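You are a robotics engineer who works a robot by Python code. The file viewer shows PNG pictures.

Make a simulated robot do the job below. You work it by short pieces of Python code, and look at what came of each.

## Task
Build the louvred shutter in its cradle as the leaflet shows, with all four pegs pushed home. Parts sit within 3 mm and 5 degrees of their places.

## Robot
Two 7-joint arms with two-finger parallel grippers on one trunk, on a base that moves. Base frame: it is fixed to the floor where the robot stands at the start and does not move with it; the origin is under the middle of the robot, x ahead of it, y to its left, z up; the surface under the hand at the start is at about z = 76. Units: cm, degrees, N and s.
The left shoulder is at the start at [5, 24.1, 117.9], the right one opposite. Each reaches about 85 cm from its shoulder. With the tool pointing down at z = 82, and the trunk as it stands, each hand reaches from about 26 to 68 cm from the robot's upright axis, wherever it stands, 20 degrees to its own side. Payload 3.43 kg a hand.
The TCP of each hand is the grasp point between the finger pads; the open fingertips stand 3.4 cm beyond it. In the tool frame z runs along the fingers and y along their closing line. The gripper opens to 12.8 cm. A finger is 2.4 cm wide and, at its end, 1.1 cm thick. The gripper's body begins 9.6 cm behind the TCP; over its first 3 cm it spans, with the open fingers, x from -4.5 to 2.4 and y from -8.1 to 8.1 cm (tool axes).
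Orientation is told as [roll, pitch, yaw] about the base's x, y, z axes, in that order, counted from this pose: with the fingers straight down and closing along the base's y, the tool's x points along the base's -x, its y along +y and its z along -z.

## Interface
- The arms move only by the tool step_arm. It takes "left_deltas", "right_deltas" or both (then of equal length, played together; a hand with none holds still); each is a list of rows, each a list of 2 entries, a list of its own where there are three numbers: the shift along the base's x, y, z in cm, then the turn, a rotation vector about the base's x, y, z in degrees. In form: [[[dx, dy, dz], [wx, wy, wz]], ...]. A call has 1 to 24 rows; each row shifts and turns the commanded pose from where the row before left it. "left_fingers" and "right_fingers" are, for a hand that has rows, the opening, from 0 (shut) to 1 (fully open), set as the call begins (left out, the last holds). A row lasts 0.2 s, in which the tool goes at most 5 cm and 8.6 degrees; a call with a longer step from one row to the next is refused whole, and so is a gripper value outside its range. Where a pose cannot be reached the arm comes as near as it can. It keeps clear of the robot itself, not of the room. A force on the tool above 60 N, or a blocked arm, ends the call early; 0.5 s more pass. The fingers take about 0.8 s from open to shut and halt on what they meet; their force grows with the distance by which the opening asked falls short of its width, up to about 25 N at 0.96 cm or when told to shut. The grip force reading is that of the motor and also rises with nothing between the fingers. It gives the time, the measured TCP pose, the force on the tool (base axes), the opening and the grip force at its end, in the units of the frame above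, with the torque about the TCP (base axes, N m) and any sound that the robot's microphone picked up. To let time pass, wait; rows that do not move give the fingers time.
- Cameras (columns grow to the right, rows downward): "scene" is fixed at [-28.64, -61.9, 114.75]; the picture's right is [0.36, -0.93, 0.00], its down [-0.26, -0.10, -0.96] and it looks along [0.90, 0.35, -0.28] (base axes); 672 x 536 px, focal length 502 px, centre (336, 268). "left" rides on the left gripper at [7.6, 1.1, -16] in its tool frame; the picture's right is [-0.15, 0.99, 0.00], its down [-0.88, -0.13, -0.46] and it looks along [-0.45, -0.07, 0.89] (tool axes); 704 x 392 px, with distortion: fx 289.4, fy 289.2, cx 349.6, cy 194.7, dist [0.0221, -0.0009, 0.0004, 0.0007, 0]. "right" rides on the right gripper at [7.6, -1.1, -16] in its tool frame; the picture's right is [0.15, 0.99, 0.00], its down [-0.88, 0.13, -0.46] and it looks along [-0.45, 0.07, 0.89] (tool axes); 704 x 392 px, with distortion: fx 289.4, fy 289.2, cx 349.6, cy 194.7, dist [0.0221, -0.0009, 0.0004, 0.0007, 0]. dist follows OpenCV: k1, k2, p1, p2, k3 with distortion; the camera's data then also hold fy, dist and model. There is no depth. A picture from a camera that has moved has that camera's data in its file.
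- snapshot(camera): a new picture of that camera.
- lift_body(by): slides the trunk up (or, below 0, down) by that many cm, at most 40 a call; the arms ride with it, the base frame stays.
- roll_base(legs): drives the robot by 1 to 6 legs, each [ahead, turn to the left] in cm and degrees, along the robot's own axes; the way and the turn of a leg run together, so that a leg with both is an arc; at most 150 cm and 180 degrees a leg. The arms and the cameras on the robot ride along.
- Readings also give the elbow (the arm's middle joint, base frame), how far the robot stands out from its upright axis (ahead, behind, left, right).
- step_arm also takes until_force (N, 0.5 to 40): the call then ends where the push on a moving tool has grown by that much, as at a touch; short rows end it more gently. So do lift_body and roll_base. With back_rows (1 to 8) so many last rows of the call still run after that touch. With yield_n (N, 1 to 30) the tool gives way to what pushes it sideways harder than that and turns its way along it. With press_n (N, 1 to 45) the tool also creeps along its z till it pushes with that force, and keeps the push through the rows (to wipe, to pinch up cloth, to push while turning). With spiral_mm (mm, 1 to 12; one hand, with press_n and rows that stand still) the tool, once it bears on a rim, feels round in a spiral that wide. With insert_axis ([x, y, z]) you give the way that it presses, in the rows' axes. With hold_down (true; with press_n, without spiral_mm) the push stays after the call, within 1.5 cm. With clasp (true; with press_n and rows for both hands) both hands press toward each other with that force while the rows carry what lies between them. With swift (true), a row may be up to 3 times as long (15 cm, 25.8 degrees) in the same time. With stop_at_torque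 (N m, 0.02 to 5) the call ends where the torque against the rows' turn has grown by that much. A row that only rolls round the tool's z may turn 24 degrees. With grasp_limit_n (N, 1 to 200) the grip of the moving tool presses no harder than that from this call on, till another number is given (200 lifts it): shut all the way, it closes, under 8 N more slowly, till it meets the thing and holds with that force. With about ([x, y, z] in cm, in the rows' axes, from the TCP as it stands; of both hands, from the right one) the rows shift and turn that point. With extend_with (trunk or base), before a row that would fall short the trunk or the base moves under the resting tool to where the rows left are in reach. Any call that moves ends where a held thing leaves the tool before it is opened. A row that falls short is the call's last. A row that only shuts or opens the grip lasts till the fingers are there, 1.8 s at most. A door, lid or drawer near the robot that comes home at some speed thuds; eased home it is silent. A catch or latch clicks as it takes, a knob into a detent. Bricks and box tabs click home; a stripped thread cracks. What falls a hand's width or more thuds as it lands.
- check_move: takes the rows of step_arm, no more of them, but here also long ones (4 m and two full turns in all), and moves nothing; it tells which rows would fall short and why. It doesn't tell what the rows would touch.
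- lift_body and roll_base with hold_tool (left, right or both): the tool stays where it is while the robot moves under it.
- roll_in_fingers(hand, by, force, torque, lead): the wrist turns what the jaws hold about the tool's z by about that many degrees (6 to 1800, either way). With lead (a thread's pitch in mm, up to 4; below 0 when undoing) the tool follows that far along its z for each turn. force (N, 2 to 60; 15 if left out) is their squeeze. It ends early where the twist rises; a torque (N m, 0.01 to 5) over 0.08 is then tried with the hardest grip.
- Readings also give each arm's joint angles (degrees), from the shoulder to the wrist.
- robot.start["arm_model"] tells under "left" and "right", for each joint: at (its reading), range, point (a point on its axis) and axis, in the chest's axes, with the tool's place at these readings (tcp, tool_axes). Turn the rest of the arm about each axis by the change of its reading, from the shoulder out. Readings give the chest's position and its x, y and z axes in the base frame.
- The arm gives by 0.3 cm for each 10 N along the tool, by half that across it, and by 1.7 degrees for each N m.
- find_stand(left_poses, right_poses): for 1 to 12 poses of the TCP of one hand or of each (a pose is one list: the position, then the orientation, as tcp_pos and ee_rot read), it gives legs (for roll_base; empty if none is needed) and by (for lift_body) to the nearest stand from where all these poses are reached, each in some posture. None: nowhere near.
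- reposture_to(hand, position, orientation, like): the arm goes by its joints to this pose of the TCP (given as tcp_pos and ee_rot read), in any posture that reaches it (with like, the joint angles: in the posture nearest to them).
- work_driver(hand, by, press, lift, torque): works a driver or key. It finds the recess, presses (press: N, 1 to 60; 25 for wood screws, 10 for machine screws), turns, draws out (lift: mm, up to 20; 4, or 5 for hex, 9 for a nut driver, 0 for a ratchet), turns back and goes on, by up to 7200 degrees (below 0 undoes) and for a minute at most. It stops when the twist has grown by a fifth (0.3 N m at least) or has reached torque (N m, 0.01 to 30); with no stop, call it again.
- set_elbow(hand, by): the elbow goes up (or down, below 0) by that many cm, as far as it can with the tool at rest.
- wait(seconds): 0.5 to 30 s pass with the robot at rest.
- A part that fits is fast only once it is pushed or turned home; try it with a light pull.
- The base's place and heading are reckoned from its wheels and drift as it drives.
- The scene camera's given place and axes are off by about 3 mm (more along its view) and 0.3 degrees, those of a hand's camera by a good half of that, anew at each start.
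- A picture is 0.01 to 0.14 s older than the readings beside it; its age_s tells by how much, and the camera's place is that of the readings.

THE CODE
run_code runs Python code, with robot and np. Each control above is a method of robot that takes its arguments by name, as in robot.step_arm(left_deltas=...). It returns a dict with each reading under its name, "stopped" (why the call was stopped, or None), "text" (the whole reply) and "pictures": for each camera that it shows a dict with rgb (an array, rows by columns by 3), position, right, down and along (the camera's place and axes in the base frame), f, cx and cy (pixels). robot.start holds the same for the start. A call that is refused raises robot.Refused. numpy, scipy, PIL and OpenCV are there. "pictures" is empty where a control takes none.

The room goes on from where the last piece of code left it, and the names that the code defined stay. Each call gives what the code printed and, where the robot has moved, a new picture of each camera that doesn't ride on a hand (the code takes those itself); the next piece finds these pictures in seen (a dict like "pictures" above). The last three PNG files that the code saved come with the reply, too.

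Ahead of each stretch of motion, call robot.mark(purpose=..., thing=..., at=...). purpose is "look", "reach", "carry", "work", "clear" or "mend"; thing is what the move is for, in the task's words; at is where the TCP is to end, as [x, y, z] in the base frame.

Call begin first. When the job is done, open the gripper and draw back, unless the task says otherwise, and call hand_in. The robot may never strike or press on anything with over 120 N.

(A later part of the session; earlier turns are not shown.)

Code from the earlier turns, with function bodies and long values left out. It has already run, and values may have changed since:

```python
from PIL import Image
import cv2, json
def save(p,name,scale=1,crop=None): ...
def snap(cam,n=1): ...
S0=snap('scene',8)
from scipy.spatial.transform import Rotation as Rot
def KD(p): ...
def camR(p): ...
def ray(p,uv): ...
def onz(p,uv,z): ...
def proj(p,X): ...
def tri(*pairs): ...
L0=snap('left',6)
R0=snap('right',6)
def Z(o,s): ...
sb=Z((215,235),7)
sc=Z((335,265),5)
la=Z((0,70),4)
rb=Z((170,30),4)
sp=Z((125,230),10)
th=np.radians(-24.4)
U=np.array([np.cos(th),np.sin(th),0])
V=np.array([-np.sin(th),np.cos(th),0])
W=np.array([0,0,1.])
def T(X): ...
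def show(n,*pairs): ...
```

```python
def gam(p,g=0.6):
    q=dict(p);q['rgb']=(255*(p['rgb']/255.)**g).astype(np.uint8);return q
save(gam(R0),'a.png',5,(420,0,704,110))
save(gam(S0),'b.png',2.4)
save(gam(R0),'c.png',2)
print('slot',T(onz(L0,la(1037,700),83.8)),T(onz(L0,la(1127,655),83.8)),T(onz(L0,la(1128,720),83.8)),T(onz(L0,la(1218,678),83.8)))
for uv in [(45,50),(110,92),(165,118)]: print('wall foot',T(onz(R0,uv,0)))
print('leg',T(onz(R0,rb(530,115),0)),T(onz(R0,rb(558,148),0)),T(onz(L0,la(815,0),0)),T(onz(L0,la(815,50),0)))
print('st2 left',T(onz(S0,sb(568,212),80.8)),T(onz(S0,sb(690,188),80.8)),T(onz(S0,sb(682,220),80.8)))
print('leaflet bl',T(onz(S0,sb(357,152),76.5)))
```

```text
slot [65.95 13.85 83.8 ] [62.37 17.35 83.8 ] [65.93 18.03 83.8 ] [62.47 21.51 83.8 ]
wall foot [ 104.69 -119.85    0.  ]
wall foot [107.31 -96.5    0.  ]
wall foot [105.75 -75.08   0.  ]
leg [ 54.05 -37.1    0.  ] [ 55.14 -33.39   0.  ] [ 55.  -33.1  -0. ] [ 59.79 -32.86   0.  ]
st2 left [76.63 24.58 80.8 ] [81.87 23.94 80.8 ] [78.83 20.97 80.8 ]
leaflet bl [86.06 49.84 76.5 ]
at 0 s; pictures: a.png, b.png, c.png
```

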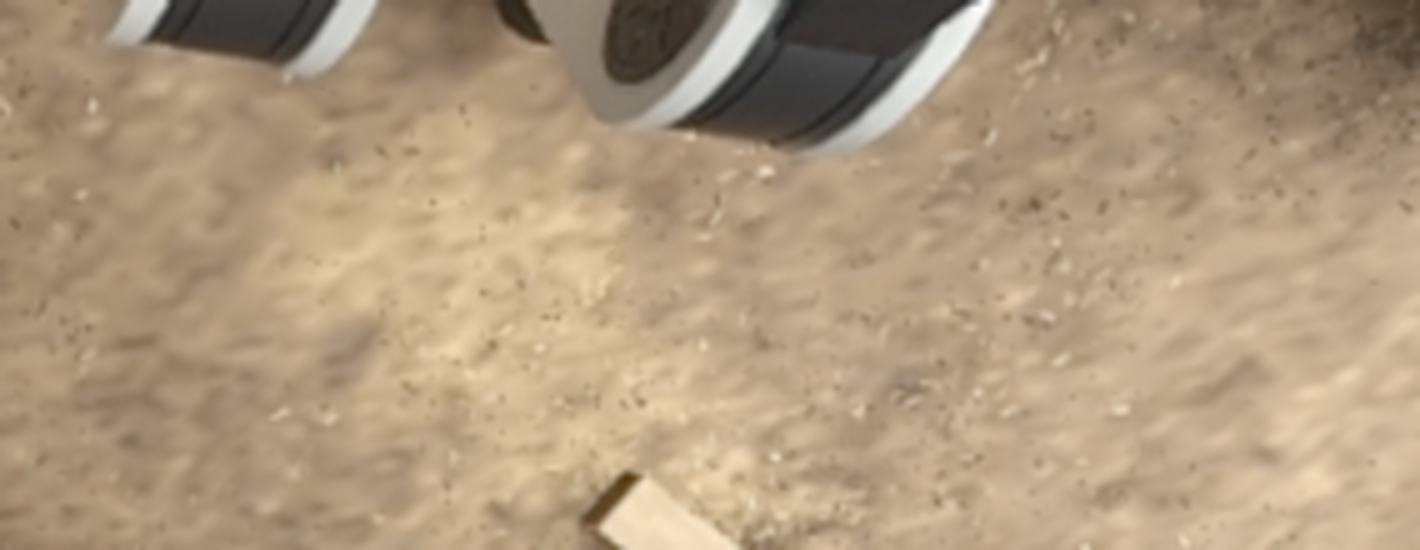

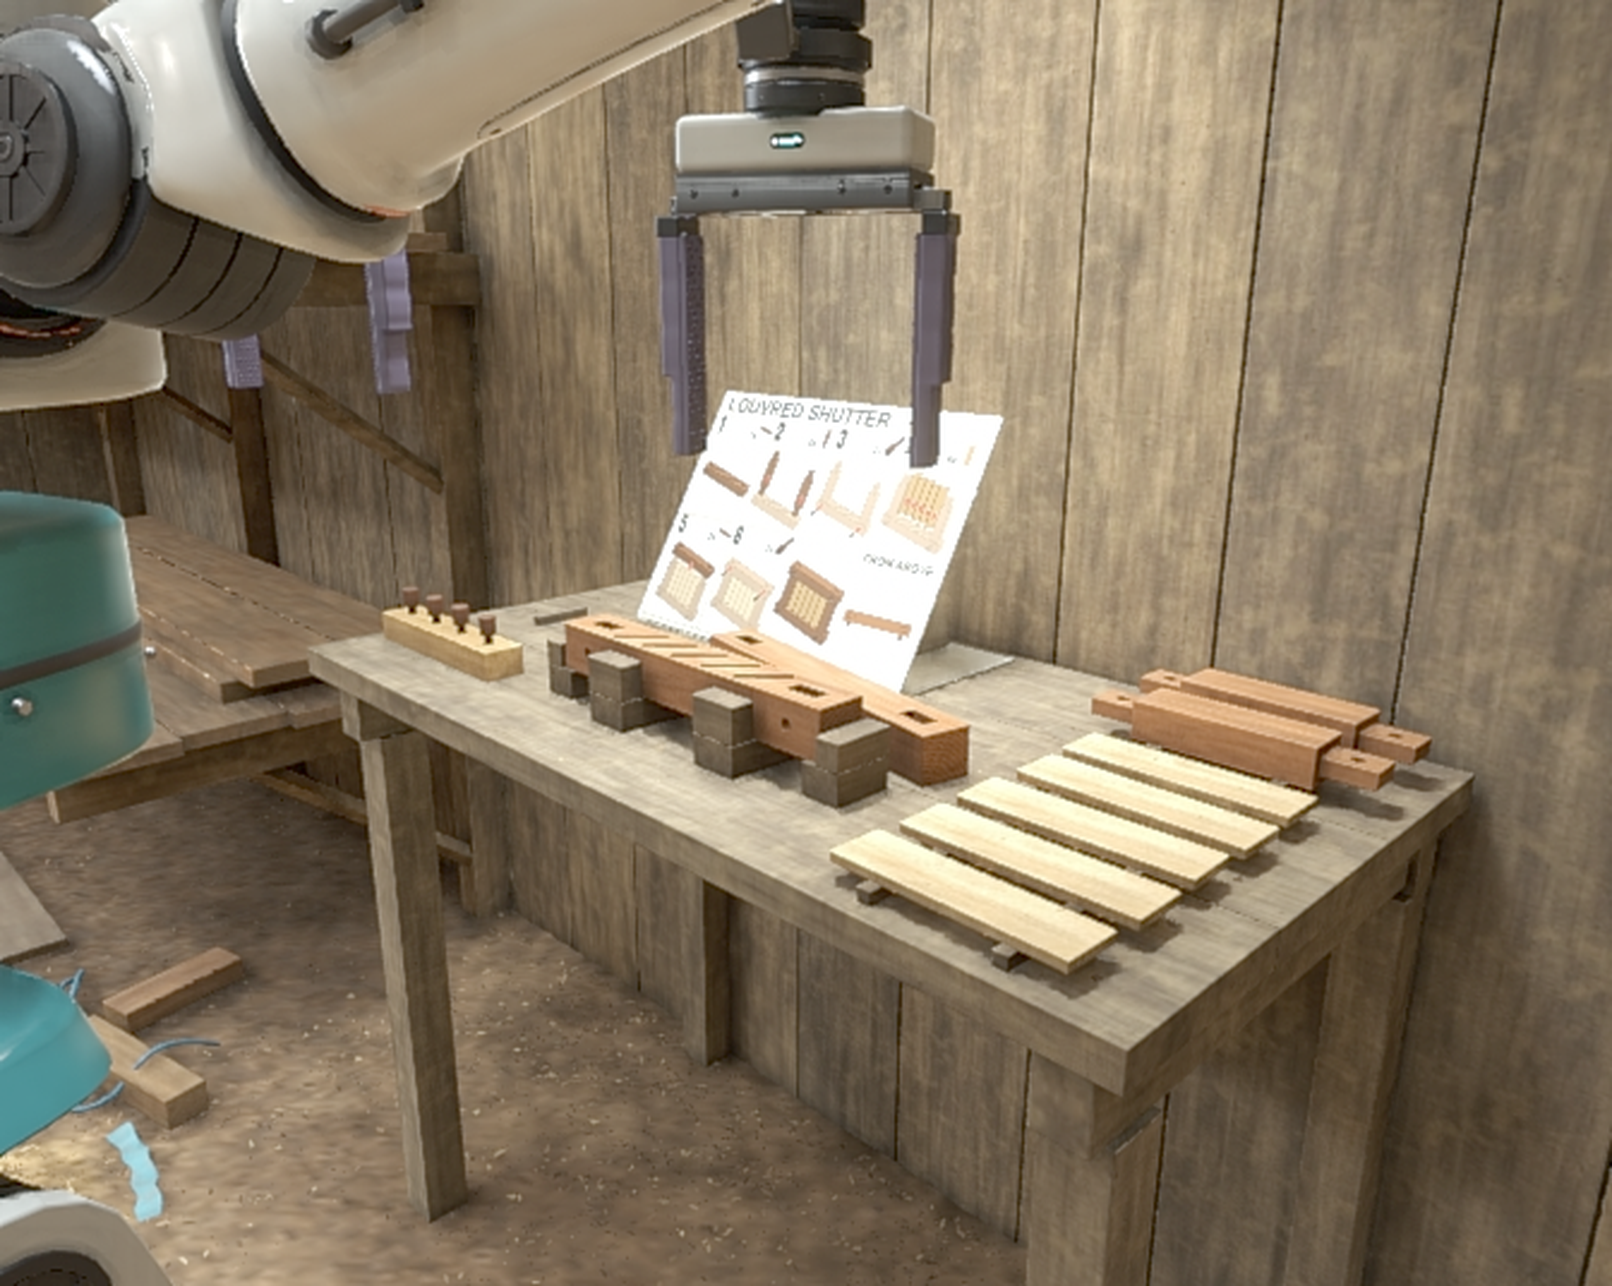

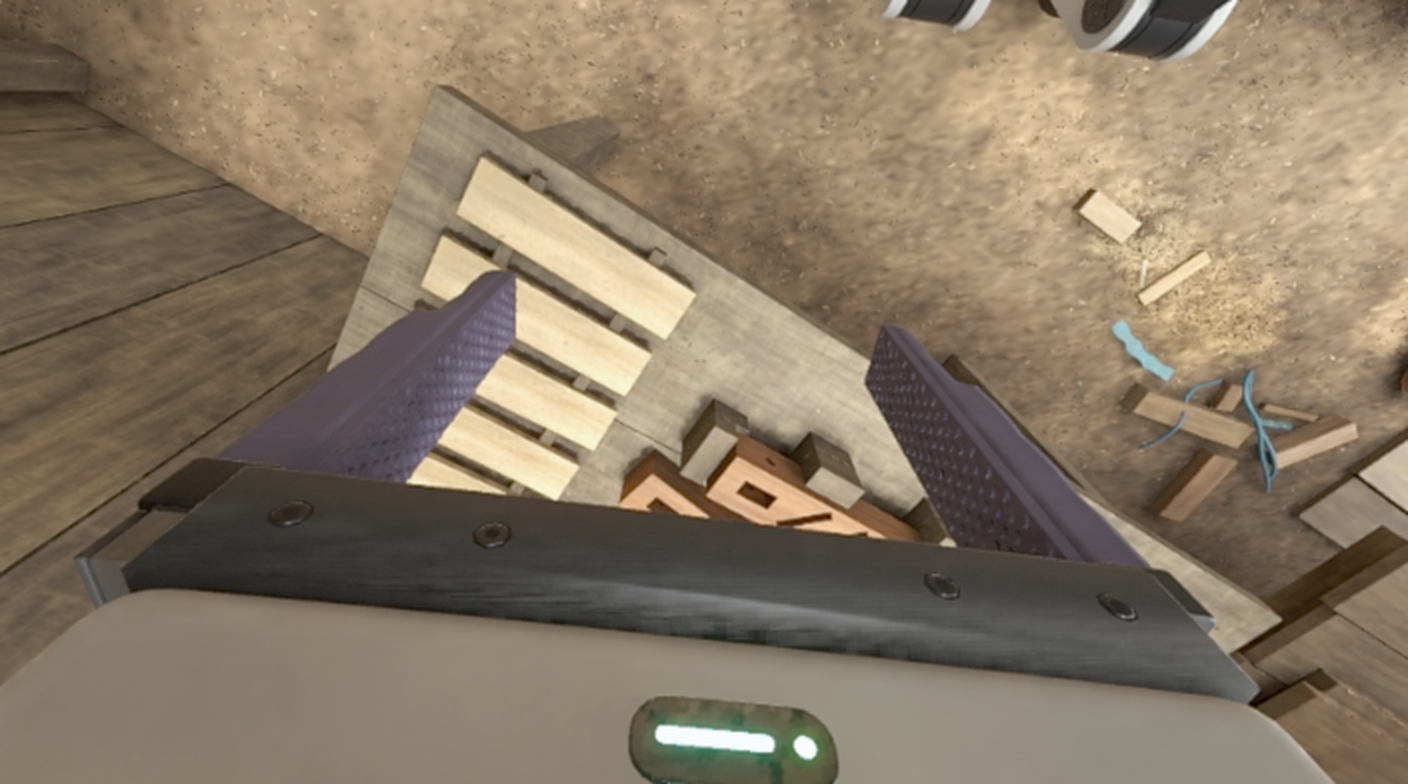

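```python
import time
print(tri((S0,(15,540)),(R0,(549,3))))
R00=np.diag([-1.,1,-1])
def rpy2R(e): return Rot.from_euler('xyz',e,degrees=True).as_matrix()@R00
def R2rpy(R): return Rot.from_matrix(R@R00.T).as_euler('xyz',degrees=True)
def B(u,v,z): return u*U+v*V+z*W
def toolR(zdir,xdir):
    z=np.array(zdir,float);z/=np.linalg.norm(z);x=np.array(xdir,float);x=x-z*(x@z);x/=np.linalg.norm(x)
    return np.c_[x,np.cross(z,x),z]
def pose(p,R): return [float(a) for a in np.r_[p,R2rpy(R)]]
sd=lambda a:np.sin(np.radians(a));cd=lambda a:np.cos(np.radians(a))
def Rpick(b): return toolR(V*cd(b)-W*sd(b),W*cd(b)+V*sd(b))
def Rplace(b,n): return toolR(n*sd(b)-W*cd(b),-n*cd(b)-W*sd(b))
AM=robot.start['arm_model']
def fk(h,q,full=False):
    m=AM[h];R=np.eye(3);t=np.zeros(3);pts=[]
    for i in range(7):
        a=np.array(m['axis'][i]);a=a/np.linalg.norm(a);p=np.array(m['point'][i])
        pts.append(R@p+t)
        Ri=Rot.from_rotvec(a*np.radians(q[i]-m['at'][i])).as_matrix()
        t=R@(p-Ri@p)+t;R=R@Ri
    P=R@np.array(m['tcp'])+t;Rt=R@np.array(m['tool_axes']).T
    return (P,Rt,np.array(pts)) if full else (P,Rt)
Ns=(U+V)/np.sqrt(2)
for b in (30,45,60):
    ps=[pose(B(99,-30,79),Rpick(b)),pose(B(91,-30,79),Rpick(b)),pose(B(64,25,97),Rplace(b,U)),pose(B(64,-2.5,97),Rplace(b,U))]
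    t0=time.time();r=robot.find_stand(right_poses=ps);print(b,r,time.time()-t0)
```

```text
(array([12.11,  3.01, 53.63]), [array([17.8,  4.1]), array([15.5, -6.7])])
30 {'stopped': None, 'text': 'legs: [[0.0, -45.0], [31.82, 0.0], [0.0, 75.0]]\nby: -30.0', 'legs': [[0.0, -45.0], [31.82, 0.0], [0.0, 75.0]], 'by': -30.0, 'pictures': {}} 0.22335362434387207
45 {'stopped': None, 'text': 'legs: [[0.0, -63.4], [33.54, 0.0], [0.0, 123.4]]\nby: -20.0', 'legs': [[0.0, -63.4], [33.54, 0.0], [0.0, 123.4]], 'by': -20.0, 'pictures': {}} 0.1815040111541748
60 {'stopped': None, 'text': 'legs: [[0.0, -78.7], [38.24, 0.0], [0.0, 138.7]]\nby: -10.0', 'legs': [[0.0, -78.7], [38.24, 0.0], [0.0, 138.7]], 'by': -10.0, 'pictures': {}} 0.24962925910949707
at 0 s; pictures: scene
```

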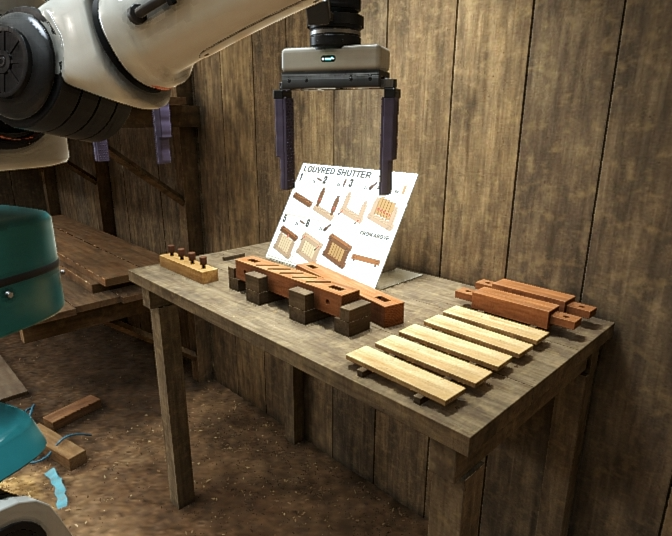

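```python
state=dict(robot.start)
def tcp(h,s=None):
    s=s or state
    return np.array(s[h+'_tcp_pos'],float),rpy2R(s[h+'_ee_rot'])
def rv(R): return np.degrees(Rot.from_matrix(R).as_rotvec())
def Rv(w): return Rot.from_rotvec(np.radians(w)).as_matrix()
def Rz(a): return Rv([0,0,a])
def longrows(p,R,wps):
    rows=[]
    for p2,R2 in wps:
        rows.append([[float(a) for a in p2-p],[float(a) for a in rv(R2@R.T)]]);p,R=p2,R2
    return rows
def virt(stand,p,R):
    u0,v0,psi,zs=stand
    Rs=Rz(np.degrees(th)+psi)
    return Rs.T@(p-B(u0,v0,zs))+np.array([-0.05,0.14,117.87]),Rs.T@R
def chk(h,wps,stand=None):
    if stand is not None: wps=[virt(stand,*w) for w in wps]
    p,R=tcp(h)
    return robot.check_move(**{h+'_deltas':longrows(p,R,wps)})
st=(29,-12,35,110)
for b in (20,30,45):
    r=chk('right',[(B(90,-32,92),Rpick(b)),(B(99,-30,90),Rpick(b)),(B(99,-30,79),Rpick(b)),(B(97,-30,92),Rpick(b)),(B(66,0,108),Rplace(b,U)),(B(64,25,104),Rplace(b,U)),(B(64,25,97),Rplace(b,U))],st)
    print(b,r)
```

```text
20 {'stopped': None, 'text': 'right hand would fall short: row 6, 7 (row 6: the arm would meet the other arm; short by 17.6 cm and 0.0 degrees; no clear posture reaches the last pose from here; it does with the base 20.0 cm ahead and 0.0 to the left; it does with the tool turned by [4.0, -29.0, 7.0] degrees about the base axes; with extend_with the robot looks for a place from which the rows are in reach)', 'right hand would fall short': 'row 6, 7 (row 6: the arm would meet the other arm; short by 17.6 cm and 0.0 degrees; no clear posture reaches the last pose from here; it does with the base 20.0 cm ahead and 0.0 to the left; it does with the tool turned by [4.0, -29.0, 7.0] degrees about the base axes; with extend_with the robot looks for a place from which the rows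 are in reach)', 'pictures': {}}
30 {'stopped': None, 'text': 'right hand would fall short: row 5, 6, 7 (row 5: joint 2 at its end (1 is at the shoulder); short by 3.7 cm and 10.0 degrees; no clear posture reaches the last pose from here; it does with the tool turned by [1.0, -14.0, 5.0] degrees about the base axes; with extend_with the robot looks for a place from which the rows are in reach)', 'right hand would fall short': 'row 5, 6, 7 (row 5: joint 2 at its end (1 is at the shoulder); short by 3.7 cm and 10.0 degrees; no clear posture reaches the last pose from here; it does with the tool turned by [1.0, -14.0, 5.0] degrees about the base axes; with extend_with the robot looks for a place from which the rows are in reach)', 'pictures': {}}
45 {'stopped': None, 'text': 'right hand would fall short: row 6, 7 (row 6: the arm would meet the other arm; short by 15.8 cm and 0.0 degrees; no clear posture reaches the last pose from here; it does with the tool turned by [9.0, -6.0, 11.0] degrees about the base axes; with extend_with the robot looks for a place from which the rows are in reach)', 'right hand would fall short': 'row 6, 7 (row 6: the arm would meet the other arm; short by 15.8 cm and 0.0 degrees; no clear posture reaches the last pose from here; it does with the tool turned by [9.0, -6.0, 11.0] degrees about the base axes; with extend_with the robot looks for a place from which the rows are in reach)', 'pictures': {}}
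at 0 s; pictures: scene
```

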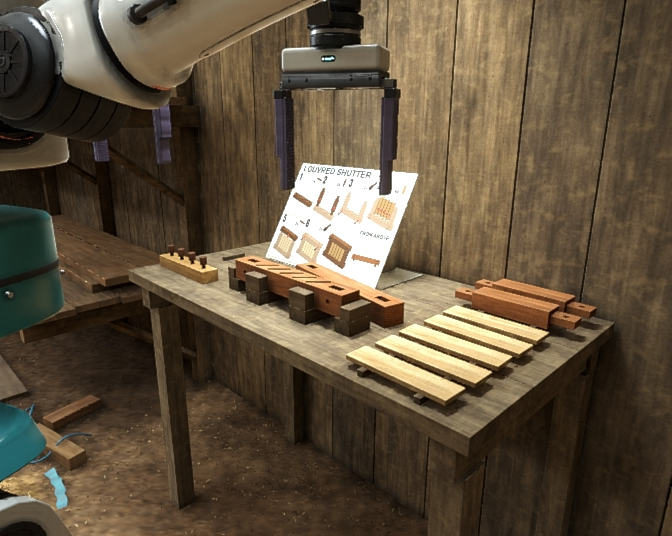

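```python
def zero(h):
    m=AM[h];R=np.eye(3);t=np.zeros(3);A=[];P=[]
    for i in range(7):
        a=np.array(m['axis'][i]);a=a/np.linalg.norm(a);p=np.array(m['point'][i])
        A.append(R@a);P.append(R@p+t)
        Ri=Rot.from_rotvec(a*np.radians(-m['at'][i])).as_matrix()
        t=R@(p-Ri@p)+t;R=R@Ri
    return np.array(A),np.array(P),R@np.array(m['tcp'])+t,R@np.array(m['tool_axes']).T
ZC={h:zero(h) for h in('left','right')}
for h in ZC: print(h,*ZC[h],sep='\n')
import scipy;print(scipy.__version__)
```

```text
left
[[ 0. -1.  0.]
 [ 1.  0.  0.]
 [-0. -0.  1.]
 [-0. -1. -0.]
 [-0. -0.  1.]
 [-0. -1. -0.]
 [-0. -0.  1.]]
[[  5.    17.67   0.  ]
 [  5.    24.11   0.  ]
 [  5.    24.12  -9.3 ]
 [  7.    24.11 -31.  ]
 [  5.01  24.11 -40.61]
 [  5.01  24.12 -61.01]
 [  5.01  24.12 -66.51]]
[  5.02  24.12 -84.61]
[[-1.  0.  0.]
 [ 0.  1.  0.]
 [-0.  0. -1.]]
right
[[ 0. -1.  0.]
 [-1.  0.  0.]
 [-0. -0. -1.]
 [ 0. -1.  0.]
 [ 0. -0. -1.]
 [-0. -1.  0.]
 [-0. -0. -1.]]
[[  5.   -17.68   0.  ]
 [  5.   -24.12   0.  ]
 [  5.   -24.12  -9.3 ]
 [  7.   -24.13 -31.  ]
 [  5.01 -24.13 -40.6 ]
 [  5.   -24.13 -61.  ]
 [  5.01 -24.13 -66.5 ]]
[  5.01 -24.13 -84.6 ]
[[-1.  0. -0.]
 [ 0.  1. -0.]
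 [ 0. -0. -1.]]
1.16.1
at 0 s; pictures: none, as the robot has not moved
```

```python
LIM=np.array(AM['left']['range'])
def Ry(a): return Rv([0,a,0])
def ik(h,p,R,n=72):
    # p,R in chest frame; returns q, elbow, wrist for all swivels / flips within the limits
    sg=1 if h=='left' else -1
    S=np.array([5,24.12*sg,0]);Wp=p-23.6*R[:,2];d=Wp-S;D=np.linalg.norm(d)
    a=np.hypot(31,2);b=np.hypot(30,2)
    if D>a+b-0.01: return None
    q4=np.degrees(np.pi-np.arccos((a*a+b*b-D*D)/(2*a*b))+np.arctan2(2,31)+np.arctan2(2,30))
    R4=Ry(-q4);E0=np.array([2,0,-31.]);w0=E0+R4@np.array([-2,0,-30.])
    Ra=Rot.align_vectors([d],[w0])[0]
    Rs=Rot.from_rotvec(np.outer(np.linspace(0,2*np.pi,n,endpoint=False),d/D))*Ra
    e=Rs.as_euler('YXZ',degrees=True)
    Rw=(Rs*Rot.from_matrix(R4)).inv()*Rot.from_matrix(R@R00.T)
    w=Rw.as_euler('ZYZ',degrees=True)
    E=S+Rs.apply(E0);out=[];Es=[]
    wrap=lambda x:(x+180)%360-180
    for e_ in (e,np.c_[e[:,0]+180,180-e[:,1],e[:,2]+180]):
        for w_ in (w,np.c_[w[:,0]+180,-w[:,1],w[:,2]+180]):
            out.append(wrap(np.c_[-e_[:,0],sg*e_[:,1],sg*e_[:,2],np.full(n,q4),sg*w_[:,0],-w_[:,1],sg*w_[:,2]]));Es.append(E)
    q=np.vstack(out);E=np.vstack(Es)
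    m=np.minimum(q-LIM[:,0],LIM[:,1]-q).min(1)
    return q,E,Wp,m,S
def chestclear(P):
    # rough: rounded box |x|<15,|y|<16, z in -32..10, lower body x<15
    q=np.c_[np.abs(P[:,0])-7,np.abs(P[:,1])-8,P[:,2]-2]
    return np.linalg.norm(np.maximum(q,0),axis=1)-8
def best(h,stand,p,R,verbose=False):
    pc,Rc=virt(stand,p,R);pc=pc-np.array([-0.05,0.14,117.87])
    r=ik(h,pc,Rc,36)
    if r is None: return -50,None
    q,E,Wp,m,S=r
    cl=np.min([chestclear(E*(1-t)+Wp*t) for t in (0,.25,.5,.75,1)]+[chestclear(S*(1-t)+E*t) for t in (.6,.8)],axis=0)-5
    cl=np.minimum(cl,chestclear(np.array([Wp+8*Rc[:,2]]))[0]-7)
    tb=E[:,2]+stand[3]-76-8
    sc_=np.minimum(np.minimum(m,cl*4),np.minimum(tb*3,(q[:,3]-15)))
    i=np.argmax(sc_)
    if verbose: print(h,'score %.0f'%sc_[i],'q',q[i].round(0),'margin %.0f clear %.1f elbow z %.0f'%(m[i],cl[i],E[i,2]+stand[3]))
    return sc_[i],q[i]
import warnings;warnings.filterwarnings('ignore')
def Rpeg(g,phi):
    side=W*cd(phi)+V*sd(phi)
    return toolR(U*cd(g)-side*sd(g),-U*sd(g)-side*cd(g))
def Rpegpick(g,az):
    a=U*cd(az)+V*sd(az)
    return toolR(-W*cd(g)+a*sd(g),W*sd(g)+a*cd(g))
def tasks(br,bs):
    t={}
    for n,u in(('r2',98.8),('r1',91.2)): t['pick'+n]=('right',B(u,-31,79)-2*Rpick(br)[:,2],Rpick(br))
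    for n,v in(('L',25),('R',-2.5)): t['put'+n]=('right',B(64,v,100)-2*Rplace(br,U)[:,2],Rplace(br,U))
    for n,u in(('s1',55.4),('s5',82.8)): t['pick'+n]=('right',B(u,-36.5,78.3),Rpick(bs))
    for n,v in(('sL',19.5),('sR',3)): t['put'+n]=('right',B(64,v,105),Rplace(bs,Ns))
    t['top']=('right',B(64,11.2,110),toolR(-W,V))
    return t
res=[]
for br in (15,30,45):
  for v0 in (-22,-16,-10,-4):
    for psi in (10,20,30,40,50):
      for zs in (105,112,118):
        st=(29,v0,psi,zs);t=tasks(br,12)
        s={k:best(h,st,p,R)[0] for k,(h,p,R) in t.items()}
        res.append((min(s.values()),br,st,{k:int(v) for k,v in s.items()}))
res.sort(key=lambda x:-x[0])
for r in res[:14]: print(r)
```

```text
(np.float64(11.735060868083963), 30, (29, -10, 40, 105), {'pickr2': 21, 'pickr1': 40, 'putL': 11, 'putR': 12, 'picks1': 18, 'picks5': 22, 'putsL': 30, 'putsR': 23, 'top': 21})
(np.float64(9.210077738462815), 30, (29, -16, 50, 112), {'pickr2': 28, 'pickr1': 33, 'putL': 14, 'putR': 9, 'picks1': 19, 'picks5': 19, 'putsL': 34, 'putsR': 22, 'top': 27})
(np.float64(7.135688546789304), 45, (29, -16, 50, 112), {'pickr2': 45, 'pickr1': 37, 'putL': 7, 'putR': 7, 'picks1': 19, 'picks5': 19, 'putsL': 34, 'putsR': 22, 'top': 27})
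(np.float64(6.271627536555343), 30, (29, -10, 50, 105), {'pickr2': 22, 'pickr1': 35, 'putL': 21, 'putR': 6, 'picks1': 7, 'picks5': 15, 'putsL': 30, 'putsR': 19, 'top': 18})
(np.float64(5.814510410113257), 30, (29, -16, 50, 118), {'pickr2': 9, 'pickr1': 30, 'putL': 15, 'putR': 5, 'picks1': 22, 'picks5': 22, 'putsL': 34, 'putsR': 16, 'top': 29})
(np.float64(4.813870770923046), 45, (29, -16, 50, 118), {'pickr2': 36, 'pickr1': 38, 'putL': 8, 'putR': 4, 'picks1': 22, 'picks5': 22, 'putsL': 34, 'putsR': 16, 'top': 29})
(np.float64(4.273738278970413), 45, (29, -10, 40, 105), {'pickr2': 38, 'pickr1': 41, 'putL': 6, 'putR': 4, 'picks1': 18, 'picks5': 22, 'putsL': 30, 'putsR': 23, 'top': 21})
(np.float64(2.8319732698268467), 30, (29, -22, 50, 118), {'pickr2': 28, 'pickr1': 35, 'putL': 2, 'putR': 18, 'picks1': 31, 'picks5': 28, 'putsL': 29, 'putsR': 28, 'top': 30})
(np.float64(2.6819375022781458), 15, (29, -22, 50, 112), {'pickr2': 21, 'pickr1': 30, 'putL': 2, 'putR': 24, 'picks1': 27, 'picks5': 27, 'putsL': 27, 'putsR': 33, 'top': 26})
(np.float64(1.6705828743921245), 30, (29, -16, 40, 118), {'pickr2': 1, 'pickr1': 45, 'putL': 1, 'putR': 13, 'picks1': 25, 'picks5': 30, 'putsL': 26, 'putsR': 25, 'top': 30})
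(np.float64(0.7661939866900411), 30, (29, -16, 40, 112), {'pickr2': 25, 'pickr1': 42, 'putL': 0, 'putR': 16, 'picks1': 6, 'picks5': 27, 'putsL': 24, 'putsR': 30, 'top': 27})
(np.float64(0.6930494604971784), 30, (29, -22, 50, 112), {'pickr2': 38, 'pickr1': 37, 'putL': 0, 'putR': 21, 'picks1': 27, 'picks5': 27, 'putsL': 27, 'putsR': 33, 'top': 26})
(np.float64(-0.009510934162506146), 15, (29, -16, 50, 105), {'pickr2': 22, 'pickr1': 29, 'putL': 16, 'putR': 21, 'picks1': 0, 'picks5': 20, 'putsL': 30, 'putsR': 22, 'top': 21})
(np.float64(-0.009510934162506146), 30, (29, -16, 50, 105), {'pickr2': 36, 'pickr1': 35, 'putL': 11, 'putR': 16, 'picks1': 0, 'picks5': 20, 'putsL': 30, 'putsR': 22, 'top': 21})
at 0 s; pictures: none, as the robot has not moved
```

```python
def tasksB(br=25,bs=12,g=55):
    t={}
    t['putL']=('right',B(64,25,100)-2*Rplace(br,U)[:,2],Rplace(br,U))
    for n,u in(('s1',55.4),('s5',82.8)): t['pick'+n]=('right',B(u,-36.5,78.3),Rpick(bs))
    for n,v in(('sL',19.5),('sR',3)): t['put'+n]=('right',B(64,v,105),Rplace(bs,Ns))
    t['top']=('right',B(64,11.2,110),toolR(-W,V))
    t['topPick']=('right',B(75.3,6.5,81),toolR(-W,V))
    for n,v,phi in(('R',-2.5,20),('L',25,20)):
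        R=Rpeg(g,phi);t['peg'+n]=('left',B(55,v,81.5)-2.4*R[:,2],R)
        R=Rpeg(g,60);t['pegT'+n]=('left',B(55,v,102.7)-2.4*R[:,2],R)
    R=Rpegpick(g,20);t['pegpick']=('left',B(60,55,82)-2.4*R[:,2],R)
    return t
res=[];t=tasksB()
t0=time.time()
for u0 in (20,24,28):
  for v0 in (-12,-6,0,6):
    for psi in (-10,0,10,20,30):
      for zs in (105,112):
        st=(u0,v0,psi,zs)
        s={k:best(h,st,p,R)[0] for k,(h,p,R) in t.items()}
        res.append((round(min(s.values())),st,{k:int(v) for k,v in s.items()}))
res.sort(key=lambda x:-x[0])
for r in res[:14]: print(r)
print(time.time()-t0)
```

```text
(-1, (24, -12, 30, 112), {'putL': 0, 'picks1': 19, 'picks5': 21, 'putsL': 21, 'putsR': 36, 'top': 24, 'topPick': 38, 'pegR': 8, 'pegTR': 3, 'pegL': 22, 'pegTL': 38, 'pegpick': 39})
(-3, (24, -6, 30, 105), {'putL': 11, 'picks1': 18, 'picks5': 12, 'putsL': 28, 'putsR': 25, 'top': 21, 'topPick': 35, 'pegR': -2, 'pegTR': 5, 'pegL': 11, 'pegTL': 29, 'pegpick': 36})
(-5, (24, -12, 30, 105), {'putL': -5, 'picks1': 24, 'picks5': 27, 'putsL': 17, 'putsR': 29, 'top': 18, 'topPick': 35, 'pegR': 4, 'pegTR': 6, 'pegL': 19, 'pegTL': 38, 'pegpick': 46})
(-5, (24, -6, 20, 105), {'putL': -2, 'picks1': 23, 'picks5': 10, 'putsL': 17, 'putsR': 30, 'top': 18, 'topPick': 36, 'pegR': -4, 'pegTR': -2, 'pegL': 3, 'pegTL': 21, 'pegpick': 29})
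(-5, (28, -12, 30, 112), {'putL': -2, 'picks1': 17, 'picks5': 28, 'putsL': 19, 'putsR': 32, 'top': 26, 'topPick': 37, 'pegR': -4, 'pegTR': -4, 'pegL': 16, 'pegTL': 32, 'pegpick': 41})
(-6, (28, -12, 30, 105), {'putL': -5, 'picks1': 23, 'picks5': 30, 'putsL': 17, 'putsR': 28, 'top': 19, 'topPick': 36, 'pegR': -4, 'pegTR': -1, 'pegL': 13, 'pegTL': 34, 'pegpick': 43})
(-7, (20, -12, 30, 105), {'putL': -7, 'picks1': 23, 'picks5': 20, 'putsL': 17, 'putsR': 29, 'top': 15, 'topPick': 34, 'pegR': 12, 'pegTR': 13, 'pegL': 26, 'pegTL': 39, 'pegpick': 45})
(-17, (28, -6, 30, 105), {'putL': 9, 'picks1': 16, 'picks5': 19, 'putsL': 27, 'putsR': 25, 'top': 20, 'topPick': 35, 'pegR': -16, 'pegTR': -2, 'pegL': 4, 'pegTL': 23, 'pegpick': 31})
(-17, (28, -6, 30, 112), {'putL': 10, 'picks1': 16, 'picks5': 13, 'putsL': 30, 'putsR': 21, 'top': 28, 'topPick': 39, 'pegR': -16, 'pegTR': -5, 'pegL': 8, 'pegTL': 21, 'pegpick': 36})
(-20, (28, -12, 20, 112), {'putL': -20, 'picks1': 16, 'picks5': 28, 'putsL': 6, 'putsR': 36, 'top': 15, 'topPick': 27, 'pegR': -9, 'pegTR': -13, 'pegL': 9, 'pegTL': 25, 'pegpick': 41})
(-20, (28, -6, 20, 105), {'putL': -3, 'picks1': 19, 'picks5': 20, 'putsL': 16, 'putsR': 30, 'top': 19, 'topPick': 38, 'pegR': -19, 'pegTR': -9, 'pegL': -2, 'pegTL': 16, 'pegpick': 24})
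(-20, (28, -6, 20, 112), {'putL': -1, 'picks1': 13, 'picks5': 10, 'putsL': 18, 'putsR': 30, 'top': 25, 'topPick': 37, 'pegR': -19, 'pegTR': -13, 'pegL': 1, 'pegTL': 14, 'pegpick': 29})
(-25, (28, -6, 10, 105), {'putL': -17, 'picks1': 30, 'picks5': 17, 'putsL': 4, 'putsR': 32, 'top': 10, 'topPick': 24, 'pegR': -24, 'pegTR': -16, 'pegL': -9, 'pegTL': 12, 'pegpick': 20})
(-28, (28, 0, 20, 105), {'putL': 9, 'picks1': 17, 'picks5': 0, 'putsL': 28, 'putsR': 26, 'top': 21, 'topPick': 34, 'pegR': -28, 'pegTR': -9, 'pegL': -9, 'pegTL': 6, 'pegpick': 13})
2.4371397495269775
at 0 s; pictures: none, as the robot has not moved
```

```python
def opts():
    t={}
    t['railR']=[[('right',B(91.2,-31,79)-2*Rpick(b)[:,2],Rpick(b)),('right',B(64,-2.5,100)-2*Rplace(b,U)[:,2],Rplace(b,U)),('right',B(64,-2.5,105)-2*Rplace(b,U)[:,2],Rplace(b,U))] for b in (15,25,35)]
    t['railL']=[[('right',B(98.8,-31,79)-2*Rpick(b)[:,2],Rpick(b)),('right',B(64,25,100)-2*Rplace(b,U)[:,2],Rplace(b,U)),('right',B(64,25,105)-2*Rplace(b,U)[:,2],Rplace(b,U))] for b in (25,35,45)]
    t['slat']=[[('right',B(u,-36.5,78.3),Rpick(b)) for u in(55.4,82.8)]+[('right',B(64,v,105),Rplace(b,Ns)) for v in (19.5,3)] for b in (10,)]
    t['top']=[[('right',B(64,11.2,110),toolR(-W,V)),('right',B(75.3,6.5,81),toolR(-W,V))]]
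    for n,v in(('R',-2.5),('L',25)):
        for m,z in(('peg',81.5),('pegT',102.7)):
            t[m+n]=[[('left',B(u,v,z)-2.4*Rpeg(g,phi)[:,2],Rpeg(g,phi)) for u in (54,60)] for g in(45,) for phi in (0,30,60)]
    t['pegpick']=[[('left',B(60,v,82)-2.4*Rpegpick(45,az)[:,2],Rpegpick(45,az)) for v in (40,55)] for az in (45,)]
    return t
t=opts();res=[];t0=time.time()
for u0 in (22,25,28):
  for v0 in (-24,-20,-16,-12):
    for psi in (35,42,50,58):
        s={}
        for k,os_ in t.items():
            s[k]=max((int(min(best(h,(u0,v0,psi,zs),p,R)[0] for h,p,R in o)),i,zs) for i,o in enumerate(os_) for zs in (106,112,118))
        res.append((min(v[0] for v in s.values()),(u0,v0,psi),s))
res.sort(key=lambda x:-x[0])
for r in res[:10]: print(r)
print(time.time()-t0)
```

```text
(16, (28, -20, 58), {'railR': (16, 0, 106), 'railL': (17, 0, 112), 'slat': (19, 0, 118), 'top': (29, 0, 118), 'pegR': (36, 2, 118), 'pegTR': (17, 2, 118), 'pegL': (49, 1, 112), 'pegTL': (51, 1, 118), 'pegpick': (26, 0, 106)})
(13, (22, -16, 50), {'railR': (15, 1, 106), 'railL': (13, 2, 106), 'slat': (17, 0, 112), 'top': (28, 0, 118), 'pegR': (36, 2, 118), 'pegTR': (18, 1, 106), 'pegL': (51, 1, 118), 'pegTL': (47, 1, 106), 'pegpick': (39, 0, 106)})
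(12, (22, -16, 58), {'railR': (13, 0, 106), 'railL': (17, 2, 106), 'slat': (12, 0, 112), 'top': (24, 0, 118), 'pegR': (34, 2, 112), 'pegTR': (24, 2, 118), 'pegL': (43, 1, 106), 'pegTL': (44, 1, 118), 'pegpick': (18, 0, 106)})
(12, (25, -16, 50), {'railR': (16, 0, 106), 'railL': (12, 1, 106), 'slat': (17, 0, 112), 'top': (28, 0, 118), 'pegR': (28, 2, 118), 'pegTR': (13, 1, 106), 'pegL': (51, 1, 118), 'pegTL': (44, 2, 118), 'pegpick': (45, 0, 106)})
(12, (25, -16, 58), {'railR': (12, 0, 106), 'railL': (18, 1, 106), 'slat': (12, 0, 112), 'top': (25, 0, 118), 'pegR': (29, 2, 118), 'pegTR': (18, 2, 118), 'pegL': (47, 1, 112), 'pegTL': (48, 1, 112), 'pegpick': (32, 0, 106)})
(11, (25, -20, 58), {'railR': (16, 0, 112), 'railL': (17, 1, 112), 'slat': (20, 0, 118), 'top': (29, 0, 118), 'pegR': (39, 2, 118), 'pegTR': (22, 2, 118), 'pegL': (46, 0, 118), 'pegTL': (47, 1, 118), 'pegpick': (11, 0, 106)})
(11, (28, -16, 58), {'railR': (11, 1, 106), 'railL': (19, 1, 112), 'slat': (12, 0, 118), 'top': (28, 0, 118), 'pegR': (23, 2, 118), 'pegTR': (12, 2, 118), 'pegL': (50, 1, 118), 'pegTL': (45, 1, 106), 'pegpick': (41, 0, 106)})
(9, (25, -12, 50), {'railR': (12, 0, 106), 'railL': (15, 2, 112), 'slat': (11, 0, 112), 'top': (30, 0, 118), 'pegR': (16, 2, 118), 'pegTR': (9, 2, 118), 'pegL': (44, 1, 118), 'pegTL': (45, 2, 118), 'pegpick': (47, 0, 118)})
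(8, (22, -20, 50), {'railR': (21, 1, 112), 'railL': (8, 2, 112), 'slat': (23, 0, 112), 'top': (25, 0, 118), 'pegR': (43, 2, 118), 'pegTR': (21, 2, 118), 'pegL': (50, 1, 112), 'pegTL': (52, 1, 118), 'pegpick': (23, 0, 106)})
(8, (28, -12, 58), {'railR': (8, 0, 106), 'railL': (20, 1, 106), 'slat': (8, 0, 112), 'top': (26, 0, 118), 'pegR': (9, 2, 118), 'pegTR': (9, 2, 118), 'pegL': (48, 1, 118), 'pegTL': (45, 2, 118), 'pegpick': (42, 0, 112)})
13.750943660736084
at 0 s; pictures: none, as the robot has not moved
```

```python
sa=Z((260,155),9)
src=np.float32([sa(385,70),sa(1425,167),(374.5,291),sa(50,915)])-0.5
Hm=cv2.getPerspectiveTransform(src,np.float32([[20,20],[1420,20],[1420,1000],[20,1000]]))
Image.fromarray(cv2.warpPerspective(S0['rgb'],Hm,(1450,1100),flags=cv2.INTER_LANCZOS4)).save('a.png')
def chk2(wl,wr,stand=None):
    n=max(len(wl),len(wr));kw={}
    for h,w in(('left',wl),('right',wr)):
        if not w: continue
        w=list(w)+[w[-1]]*(n-len(w))
        if stand is not None: w=[virt(stand,*x) for x in w]
        kw[h+'_deltas']=longrows(*tcp(h),w)
    return robot.check_move(**kw)['text']
Rl=Rpegpick(45,45);wl=[(B(50,40,100),Rl)]
for st in [(26,-18,55,112),(26,-18,55,117.9),(28,-17,55,112),(26,-17,50,110)]:
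    print(st)
    print(' L',chk2(wl,[],st)[:200])
    for b in (20,30):
        print(' R',b,chk2(wl,[(B(85,-35,98),Rpick(b)),(B(91.2,-31,79)-2*Rpick(b)[:,2],Rpick(b)),(B(88,-33,98),Rpick(b)),(B(64,-2.5,108),Rplace(b,U)),(B(64,-2.5,100)-2*Rplace(b,U)[:,2],Rplace(b,U))],st)[:200])
        print(' L',b,chk2(wl,[(B(90,-35,98),Rpick(b)),(B(98.8,-31,79)-2*Rpick(b)[:,2],Rpick(b)),(B(90,-33,98),Rpick(b)),(B(75,0,115),Rplace(b,U)),(B(64,25,108),Rplace(b,U)),(B(64,25,100)-2*Rplace(b,U)[:,2],Rplace(b,U))],st)[:200])
```

```text
(26, -18, 55, 112)
 L every row is in reach
 R 20 every row is in reach
 L 20 right hand would fall short: row 2, 5, 6 (row 2: the arm is stretched; short by 0.9 cm and 0.0 degrees; another posture of the arm reaches the last pose; with extend_with the robot looks for a place f
 R 30 every row is in reach
 L 30 right hand would fall short: row 5, 6 (row 5: joint 2, 6 at its end (1 is at the shoulder); short by 19.7 cm and 0.0 degrees; no clear posture reaches the last pose from here; it does with the base 20
(26, -18, 55, 117.9)
 L every row is in reach
 R 20 every row is in reach
 L 20 right hand would fall short: row 2, 5, 6 (row 2: the arm is stretched; short by 4.2 cm and 0.0 degrees; another posture of the arm reaches the last pose; with extend_with the robot looks for a place f
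 R 30 every row is in reach
 L 30 right hand would fall short: row 2, 5, 6 (row 2: the arm is stretched; short by 0.8 cm and 0.0 degrees; no clear posture reaches the last pose from here; it does with the base 10.0 cm ahead and 0.0 to
(28, -17, 55, 112)
 L every row is in reach
 R 20 every row is in reach
 L 20 right hand would fall short: row 5, 6 (row 5: joint 2, 6 at its end (1 is at the shoulder); short by 18.5 cm and 0.0 degrees; no clear posture reaches the last pose from here; it does with the base 20
 R 30 every row is in reach
 L 30 right hand would fall short: row 5, 6 (row 5: joint 2, 6 at its end (1 is at the shoulder); short by 19.9 cm and 0.0 degrees; no clear posture reaches the last pose from here; it does with the base 20
(26, -17, 50, 110)
 L every row is in reach
 R 20 every row is in reach
 L 20 right hand would fall short: row 5, 6 (row 5: joint 2, 6 at its end (1 is at the shoulder); short by 22.6 cm and 0.0 degrees; no clear posture reaches the last pose from here; it does with the tool tu
 R 30 every row is in reach
 L 30 right hand would fall short: row 5, 6 (row 5: joint 2, 6 at its end (1 is at the shoulder); short by 23.5 cm and 0.0 degrees; no clear posture reaches the last pose from here; it does with the base 20
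at 0 s; pictures: scene, a.png
```

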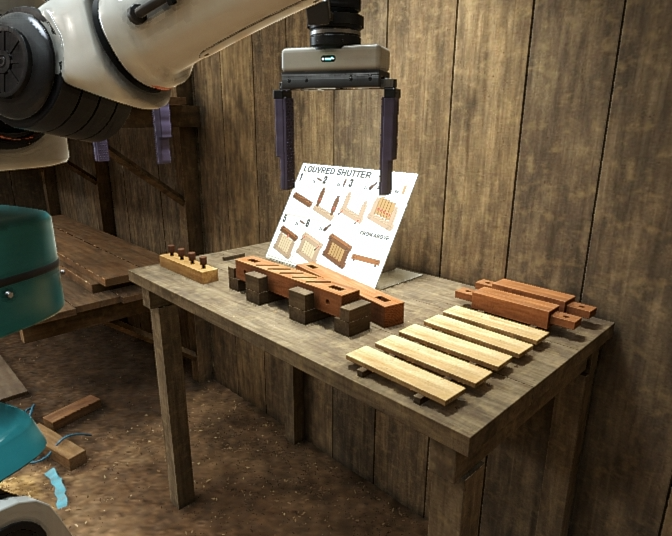

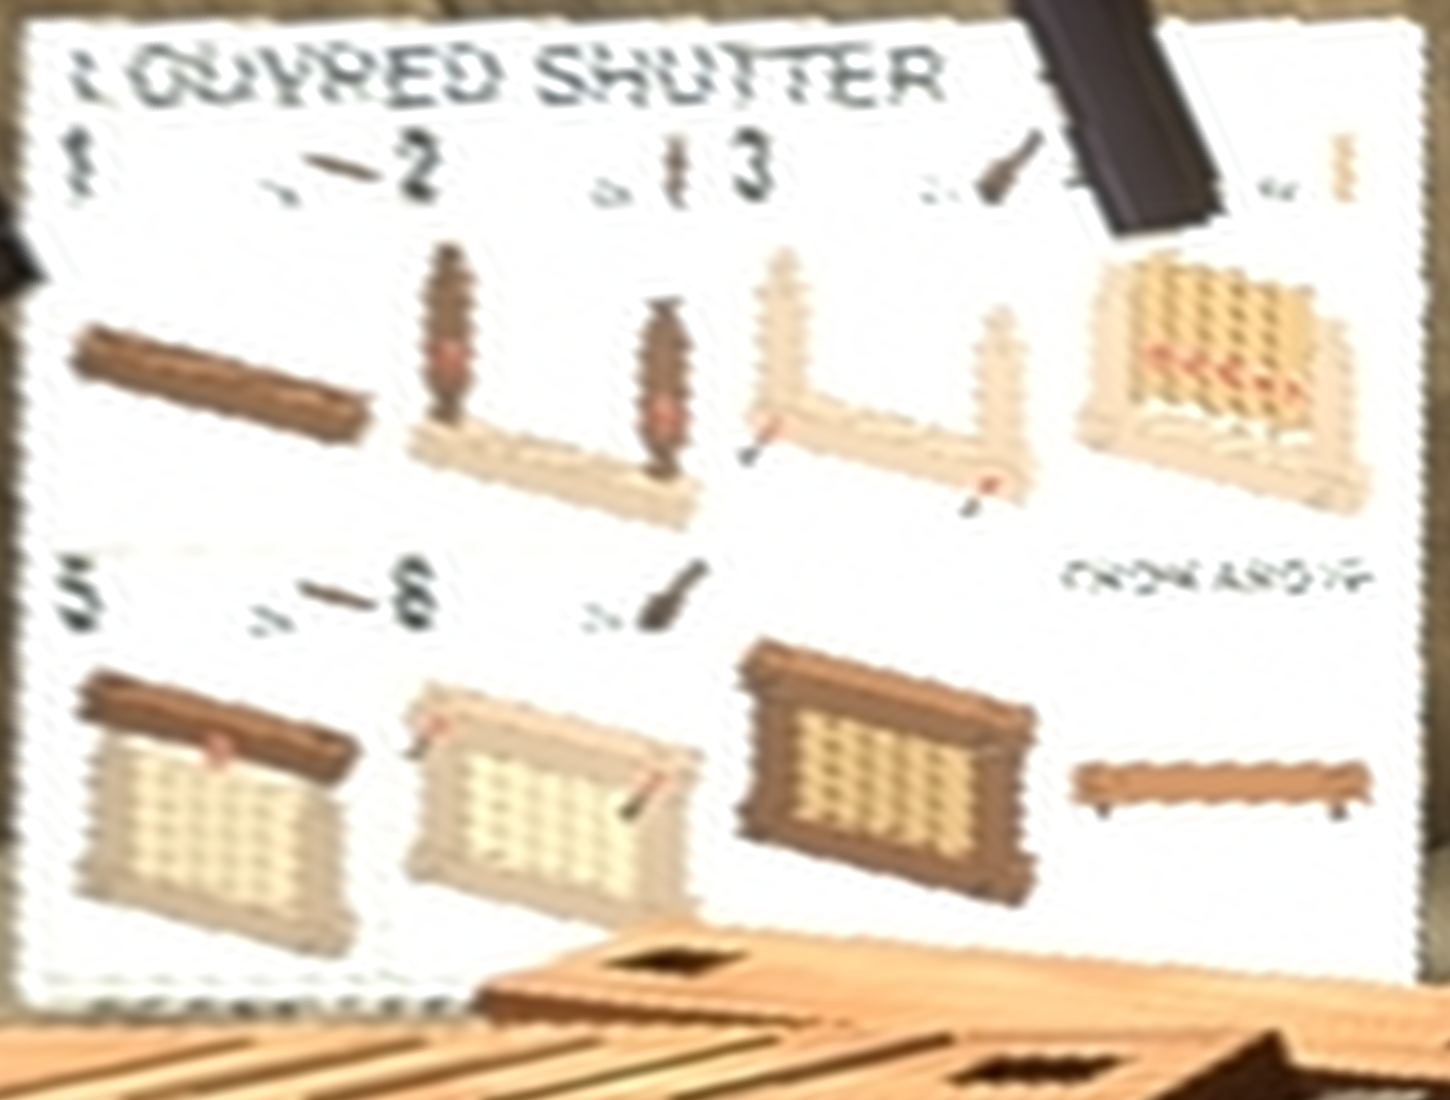

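```python
def showik(h,stand,p,R):
    pc,Rc=virt(stand,p,R);pc=pc-np.array([-0.05,0.14,117.87])
    r=ik(h,pc,Rc,24)
    if r is None: print('out');return
    q,E,Wp,m,S=r
    cl=np.min([chestclear(E*(1-t)+Wp*t) for t in (0,.25,.5,.75,1)]+[chestclear(S*(1-t)+E*t) for t in (.6,.8)],axis=0)-5
    for i in np.where((m>0)&(cl>-3))[0]: print('  ',q[i].round(0),'m %.0f cl %.1f'%(m[i],cl[i]),'E',E[i].round(0),'W',Wp.round(0))
st=(26,-18,55,112);b=30
for n,(p,R) in dict(pick=(B(98.8,-31,79)-2*Rpick(b)[:,2],Rpick(b)),putR=(B(64,-2.5,105),Rplace(b,U)),putL=(B(64,25,105),Rplace(b,U))).items():
    print(n);showik('right',st,p,R)
```

```text
pick
   [-17.  65.  32.  32. 125. -92.  72.] m 23 cl 20.2 E [  3. -53. -12.] W [ 13. -80. -20.]
   [-12.  61.  42.  32. 111. -96.  74.] m 19 cl 19.8 E [  4. -52. -14.] W [ 13. -80. -20.]
   [  -6.   59.   51.   32.   96. -100.   75.] m 15 cl 19.5 E [  5. -51. -15.] W [ 13. -80. -20.]
   [  -0.   56.   60.   32.   82. -104.   75.] m 11 cl 19.2 E [  6. -51. -16.] W [ 13. -80. -20.]
   [   6.   55.   69.   32.   67. -108.   74.] m 7 cl 19.0 E [  8. -51. -16.] W [ 13. -80. -20.]
   [  13.   54.   79.   32.   52. -112.   72.] m 3 cl 18.8 E [  9. -50. -16.] W [ 13. -80. -20.]
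   [  20.   53.   88.   32.   36. -115.   69.] m 0 cl 18.8 E [ 11. -50. -16.] W [ 13. -80. -20.]
   [  52.   60.  133.   32.  -45. -113.   47.] m 2 cl 19.9 E [ 15. -52. -10.] W [ 13. -80. -20.]
   [  58.   63.  143.   32.  -61. -110.   45.] m 4 cl 20.3 E [ 15. -52.  -8.] W [ 13. -80. -20.]
   [  59.   82. -146.   32. -133.  -91.   47.] m 1 cl 21.4 E [  9. -55.  -4.] W [ 13. -80. -20.]
   [  32.   84. -104.   32. -148.  -88.   50.] m 16 cl 21.5 E [  7. -55.  -5.] W [ 13. -80. -20.]
   [  -5.   83.  -53.   32. -162.  -86.   54.] m 2 cl 21.5 E [  6. -55.  -5.] W [ 13. -80. -20.]
   [-25.  72.  10.  32. 154. -87.  66.] m 10 cl 20.9 E [  3. -54.  -9.] W [ 13. -80. -20.]
   [-22.  68.  22.  32. 139. -89.  70.] m 25 cl 20.6 E [  3. -53. -11.] W [ 13. -80. -20.]
   [ -17.   65.   32.   32.  -55.   92. -108.] m 23 cl 20.2 E [  3. -53. -12.] W [ 13. -80. -20.]
   [ -12.   61.   42.   32.  -69.   96. -106.] m 19 cl 19.8 E [  4. -52. -14.] W [ 13. -80. -20.]
   [  -6.   59.   51.   32.  -84.  100. -105.] m 15 cl 19.5 E [  5. -51. -15.] W [ 13. -80. -20.]
   [  -0.   56.   60.   32.  -98.  104. -105.] m 11 cl 19.2 E [  6. -51. -16.] W [ 13. -80. -20.]
   [   6.   55.   69.   32. -113.  108. -106.] m 7 cl 19.0 E [  8. -51. -16.] W [ 13. -80. -20.]
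   [  13.   54.   79.   32. -128.  112. -108.] m 3 cl 18.8 E [  9. -50. -16.] W [ 13. -80. -20.]
   [  20.   53.   88.   32. -144.  115. -111.] m 0 cl 18.8 E [ 11. -50. -16.] W [ 13. -80. -20.]
   [  52.   60.  133.   32.  135.  113. -133.] m 2 cl 19.9 E [ 15. -52. -10.] W [ 13. -80. -20.]
   [  58.   63.  143.   32.  119.  110. -135.] m 4 cl 20.3 E [ 15. -52.  -8.] W [ 13. -80. -20.]
   [  59.   82. -146.   32.   47.   91. -133.] m 1 cl 21.4 E [  9. -55.  -4.] W [ 13. -80. -20.]
   [  32.   84. -104.   32.   32.   88. -130.] m 27 cl 21.5 E [  7. -55.  -5.] W [ 13. -80. -20.]
   [  -5.   83.  -53.   32.   18.   86. -126.] m 29 cl 21.5 E [  6. -55.  -5.] W [ 13. -80. -20.]
   [ -22.   80.  -22.   32.    3.   85. -122.] m 30 cl 21.4 E [  4. -55.  -6.] W [ 13. -80. -20.]
   [ -26.   76.   -3.   32.  -12.   86. -118.] m 29 cl 21.2 E [  3. -54.  -8.] W [ 13. -80. -20.]
   [ -25.   72.   10.   32.  -26.   87. -114.] m 28 cl 20.9 E [  3. -54.  -9.] W [ 13. -80. -20.]
   [ -22.   68.   22.   32.  -41.   89. -110.] m 26 cl 20.6 E [  3. -53. -11.] W [ 13. -80. -20.]
   [ 168.  119. -138.   32.  111.  -96.   74.] m 2 cl 19.8 E [  4. -52. -14.] W [ 13. -80. -20.]
   [ 168.  119. -138.   32.  -69.   96. -106.] m 2 cl 19.8 E [  4. -52. -14.] W [ 13. -80. -20.]
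putR
   [ 166.   23. -137.  131.  121.  -73.  126.] m 4 cl 11.1 E [ 13. -35.  28.] W [ 28. -13.  13.]
   [ 155.   31. -125.  131.  114.  -86.  133.] m 13 cl 11.1 E [ 18. -39.  24.] W [ 28. -13.  13.]
   [ 140.   38. -110.  131.  108.  -99.  138.] m 13 cl 11.1 E [ 22. -42.  19.] W [ 28. -13.  13.]
   [ 123.   40.  -93.  131.  103. -112.  142.] m 3 cl 11.1 E [ 26. -43.  14.] W [ 28. -13.  13.]
   [ 166.   23. -137.  131.  -59.   73.  -54.] m 4 cl 11.1 E [ 13. -35.  28.] W [ 28. -13.  13.]
   [ 155.   31. -125.  131.  -66.   86.  -47.] m 13 cl 11.1 E [ 18. -39.  24.] W [ 28. -13.  13.]
   [ 140.   38. -110.  131.  -72.   99.  -42.] m 13 cl 11.1 E [ 22. -42.  19.] W [ 28. -13.  13.]
   [123.  40. -93. 131. -77. 112. -38.] m 3 cl 11.1 E [ 26. -43.  14.] W [ 28. -13.  13.]
   [-40. 142.  70. 131. 108. -99. 138.] m 5 cl 11.1 E [ 22. -42.  19.] W [ 28. -13.  13.]
   [ -57.  140.   87.  131.  103. -112.  142.] m 3 cl 11.1 E [ 26. -43.  14.] W [ 28. -13.  13.]
   [-40. 142.  70. 131. -72.  99. -42.] m 5 cl 11.1 E [ 22. -42.  19.] W [ 28. -13.  13.]
   [-57. 140.  87. 131. -77. 112. -38.] m 3 cl 11.1 E [ 26. -43.  14.] W [ 28. -13.  13.]
putL
   [ 135.  -15. -145.   61.  134.  -79.  102.] m 2 cl 5.4 E [ 27. -15.  20.] W [50.  3. 13.]
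   [ 130.   -9. -133.   61.  120.  -85.  106.] m 14 cl 6.7 E [ 29. -18.  18.] W [50.  3. 13.]
   [ 124.   -5. -121.   61.  107.  -92.  110.] m 18 cl 7.8 E [ 31. -20.  16.] W [50.  3. 13.]
   [ 117.   -2. -108.   61.   95.  -99.  111.] m 16 cl 8.5 E [ 33. -21.  13.] W [50.  3. 13.]
   [ 110.   -0.  -95.   61.   82. -107.  111.] m 8 cl 8.9 E [ 34. -22.  10.] W [50.  3. 13.]
   [ 102.   -0.  -82.   61.   68. -115.  109.] m 0 cl 9.0 E [ 35. -22.   7.] W [50.  3. 13.]
   [ 135.  -15. -145.   61.  -46.   79.  -78.] m 2 cl 5.4 E [ 27. -15.  20.] W [50.  3. 13.]
   [ 130.   -9. -133.   61.  -60.   85.  -74.] m 14 cl 6.7 E [ 29. -18.  18.] W [50.  3. 13.]
   [ 124.   -5. -121.   61.  -73.   92.  -70.] m 18 cl 7.8 E [ 31. -20.  16.] W [50.  3. 13.]
   [ 117.   -2. -108.   61.  -85.   99.  -69.] m 16 cl 8.5 E [ 33. -21.  13.] W [50.  3. 13.]
   [110.  -0. -95.  61. -98. 107. -69.] m 8 cl 8.9 E [ 34. -22.  10.] W [50.  3. 13.]
   [ 102.   -0.  -82.   61. -112.  115.  -71.] m 0 cl 9.0 E [ 35. -22.   7.] W [50.  3. 13.]
at 0 s; pictures: none, as the robot has not moved
```

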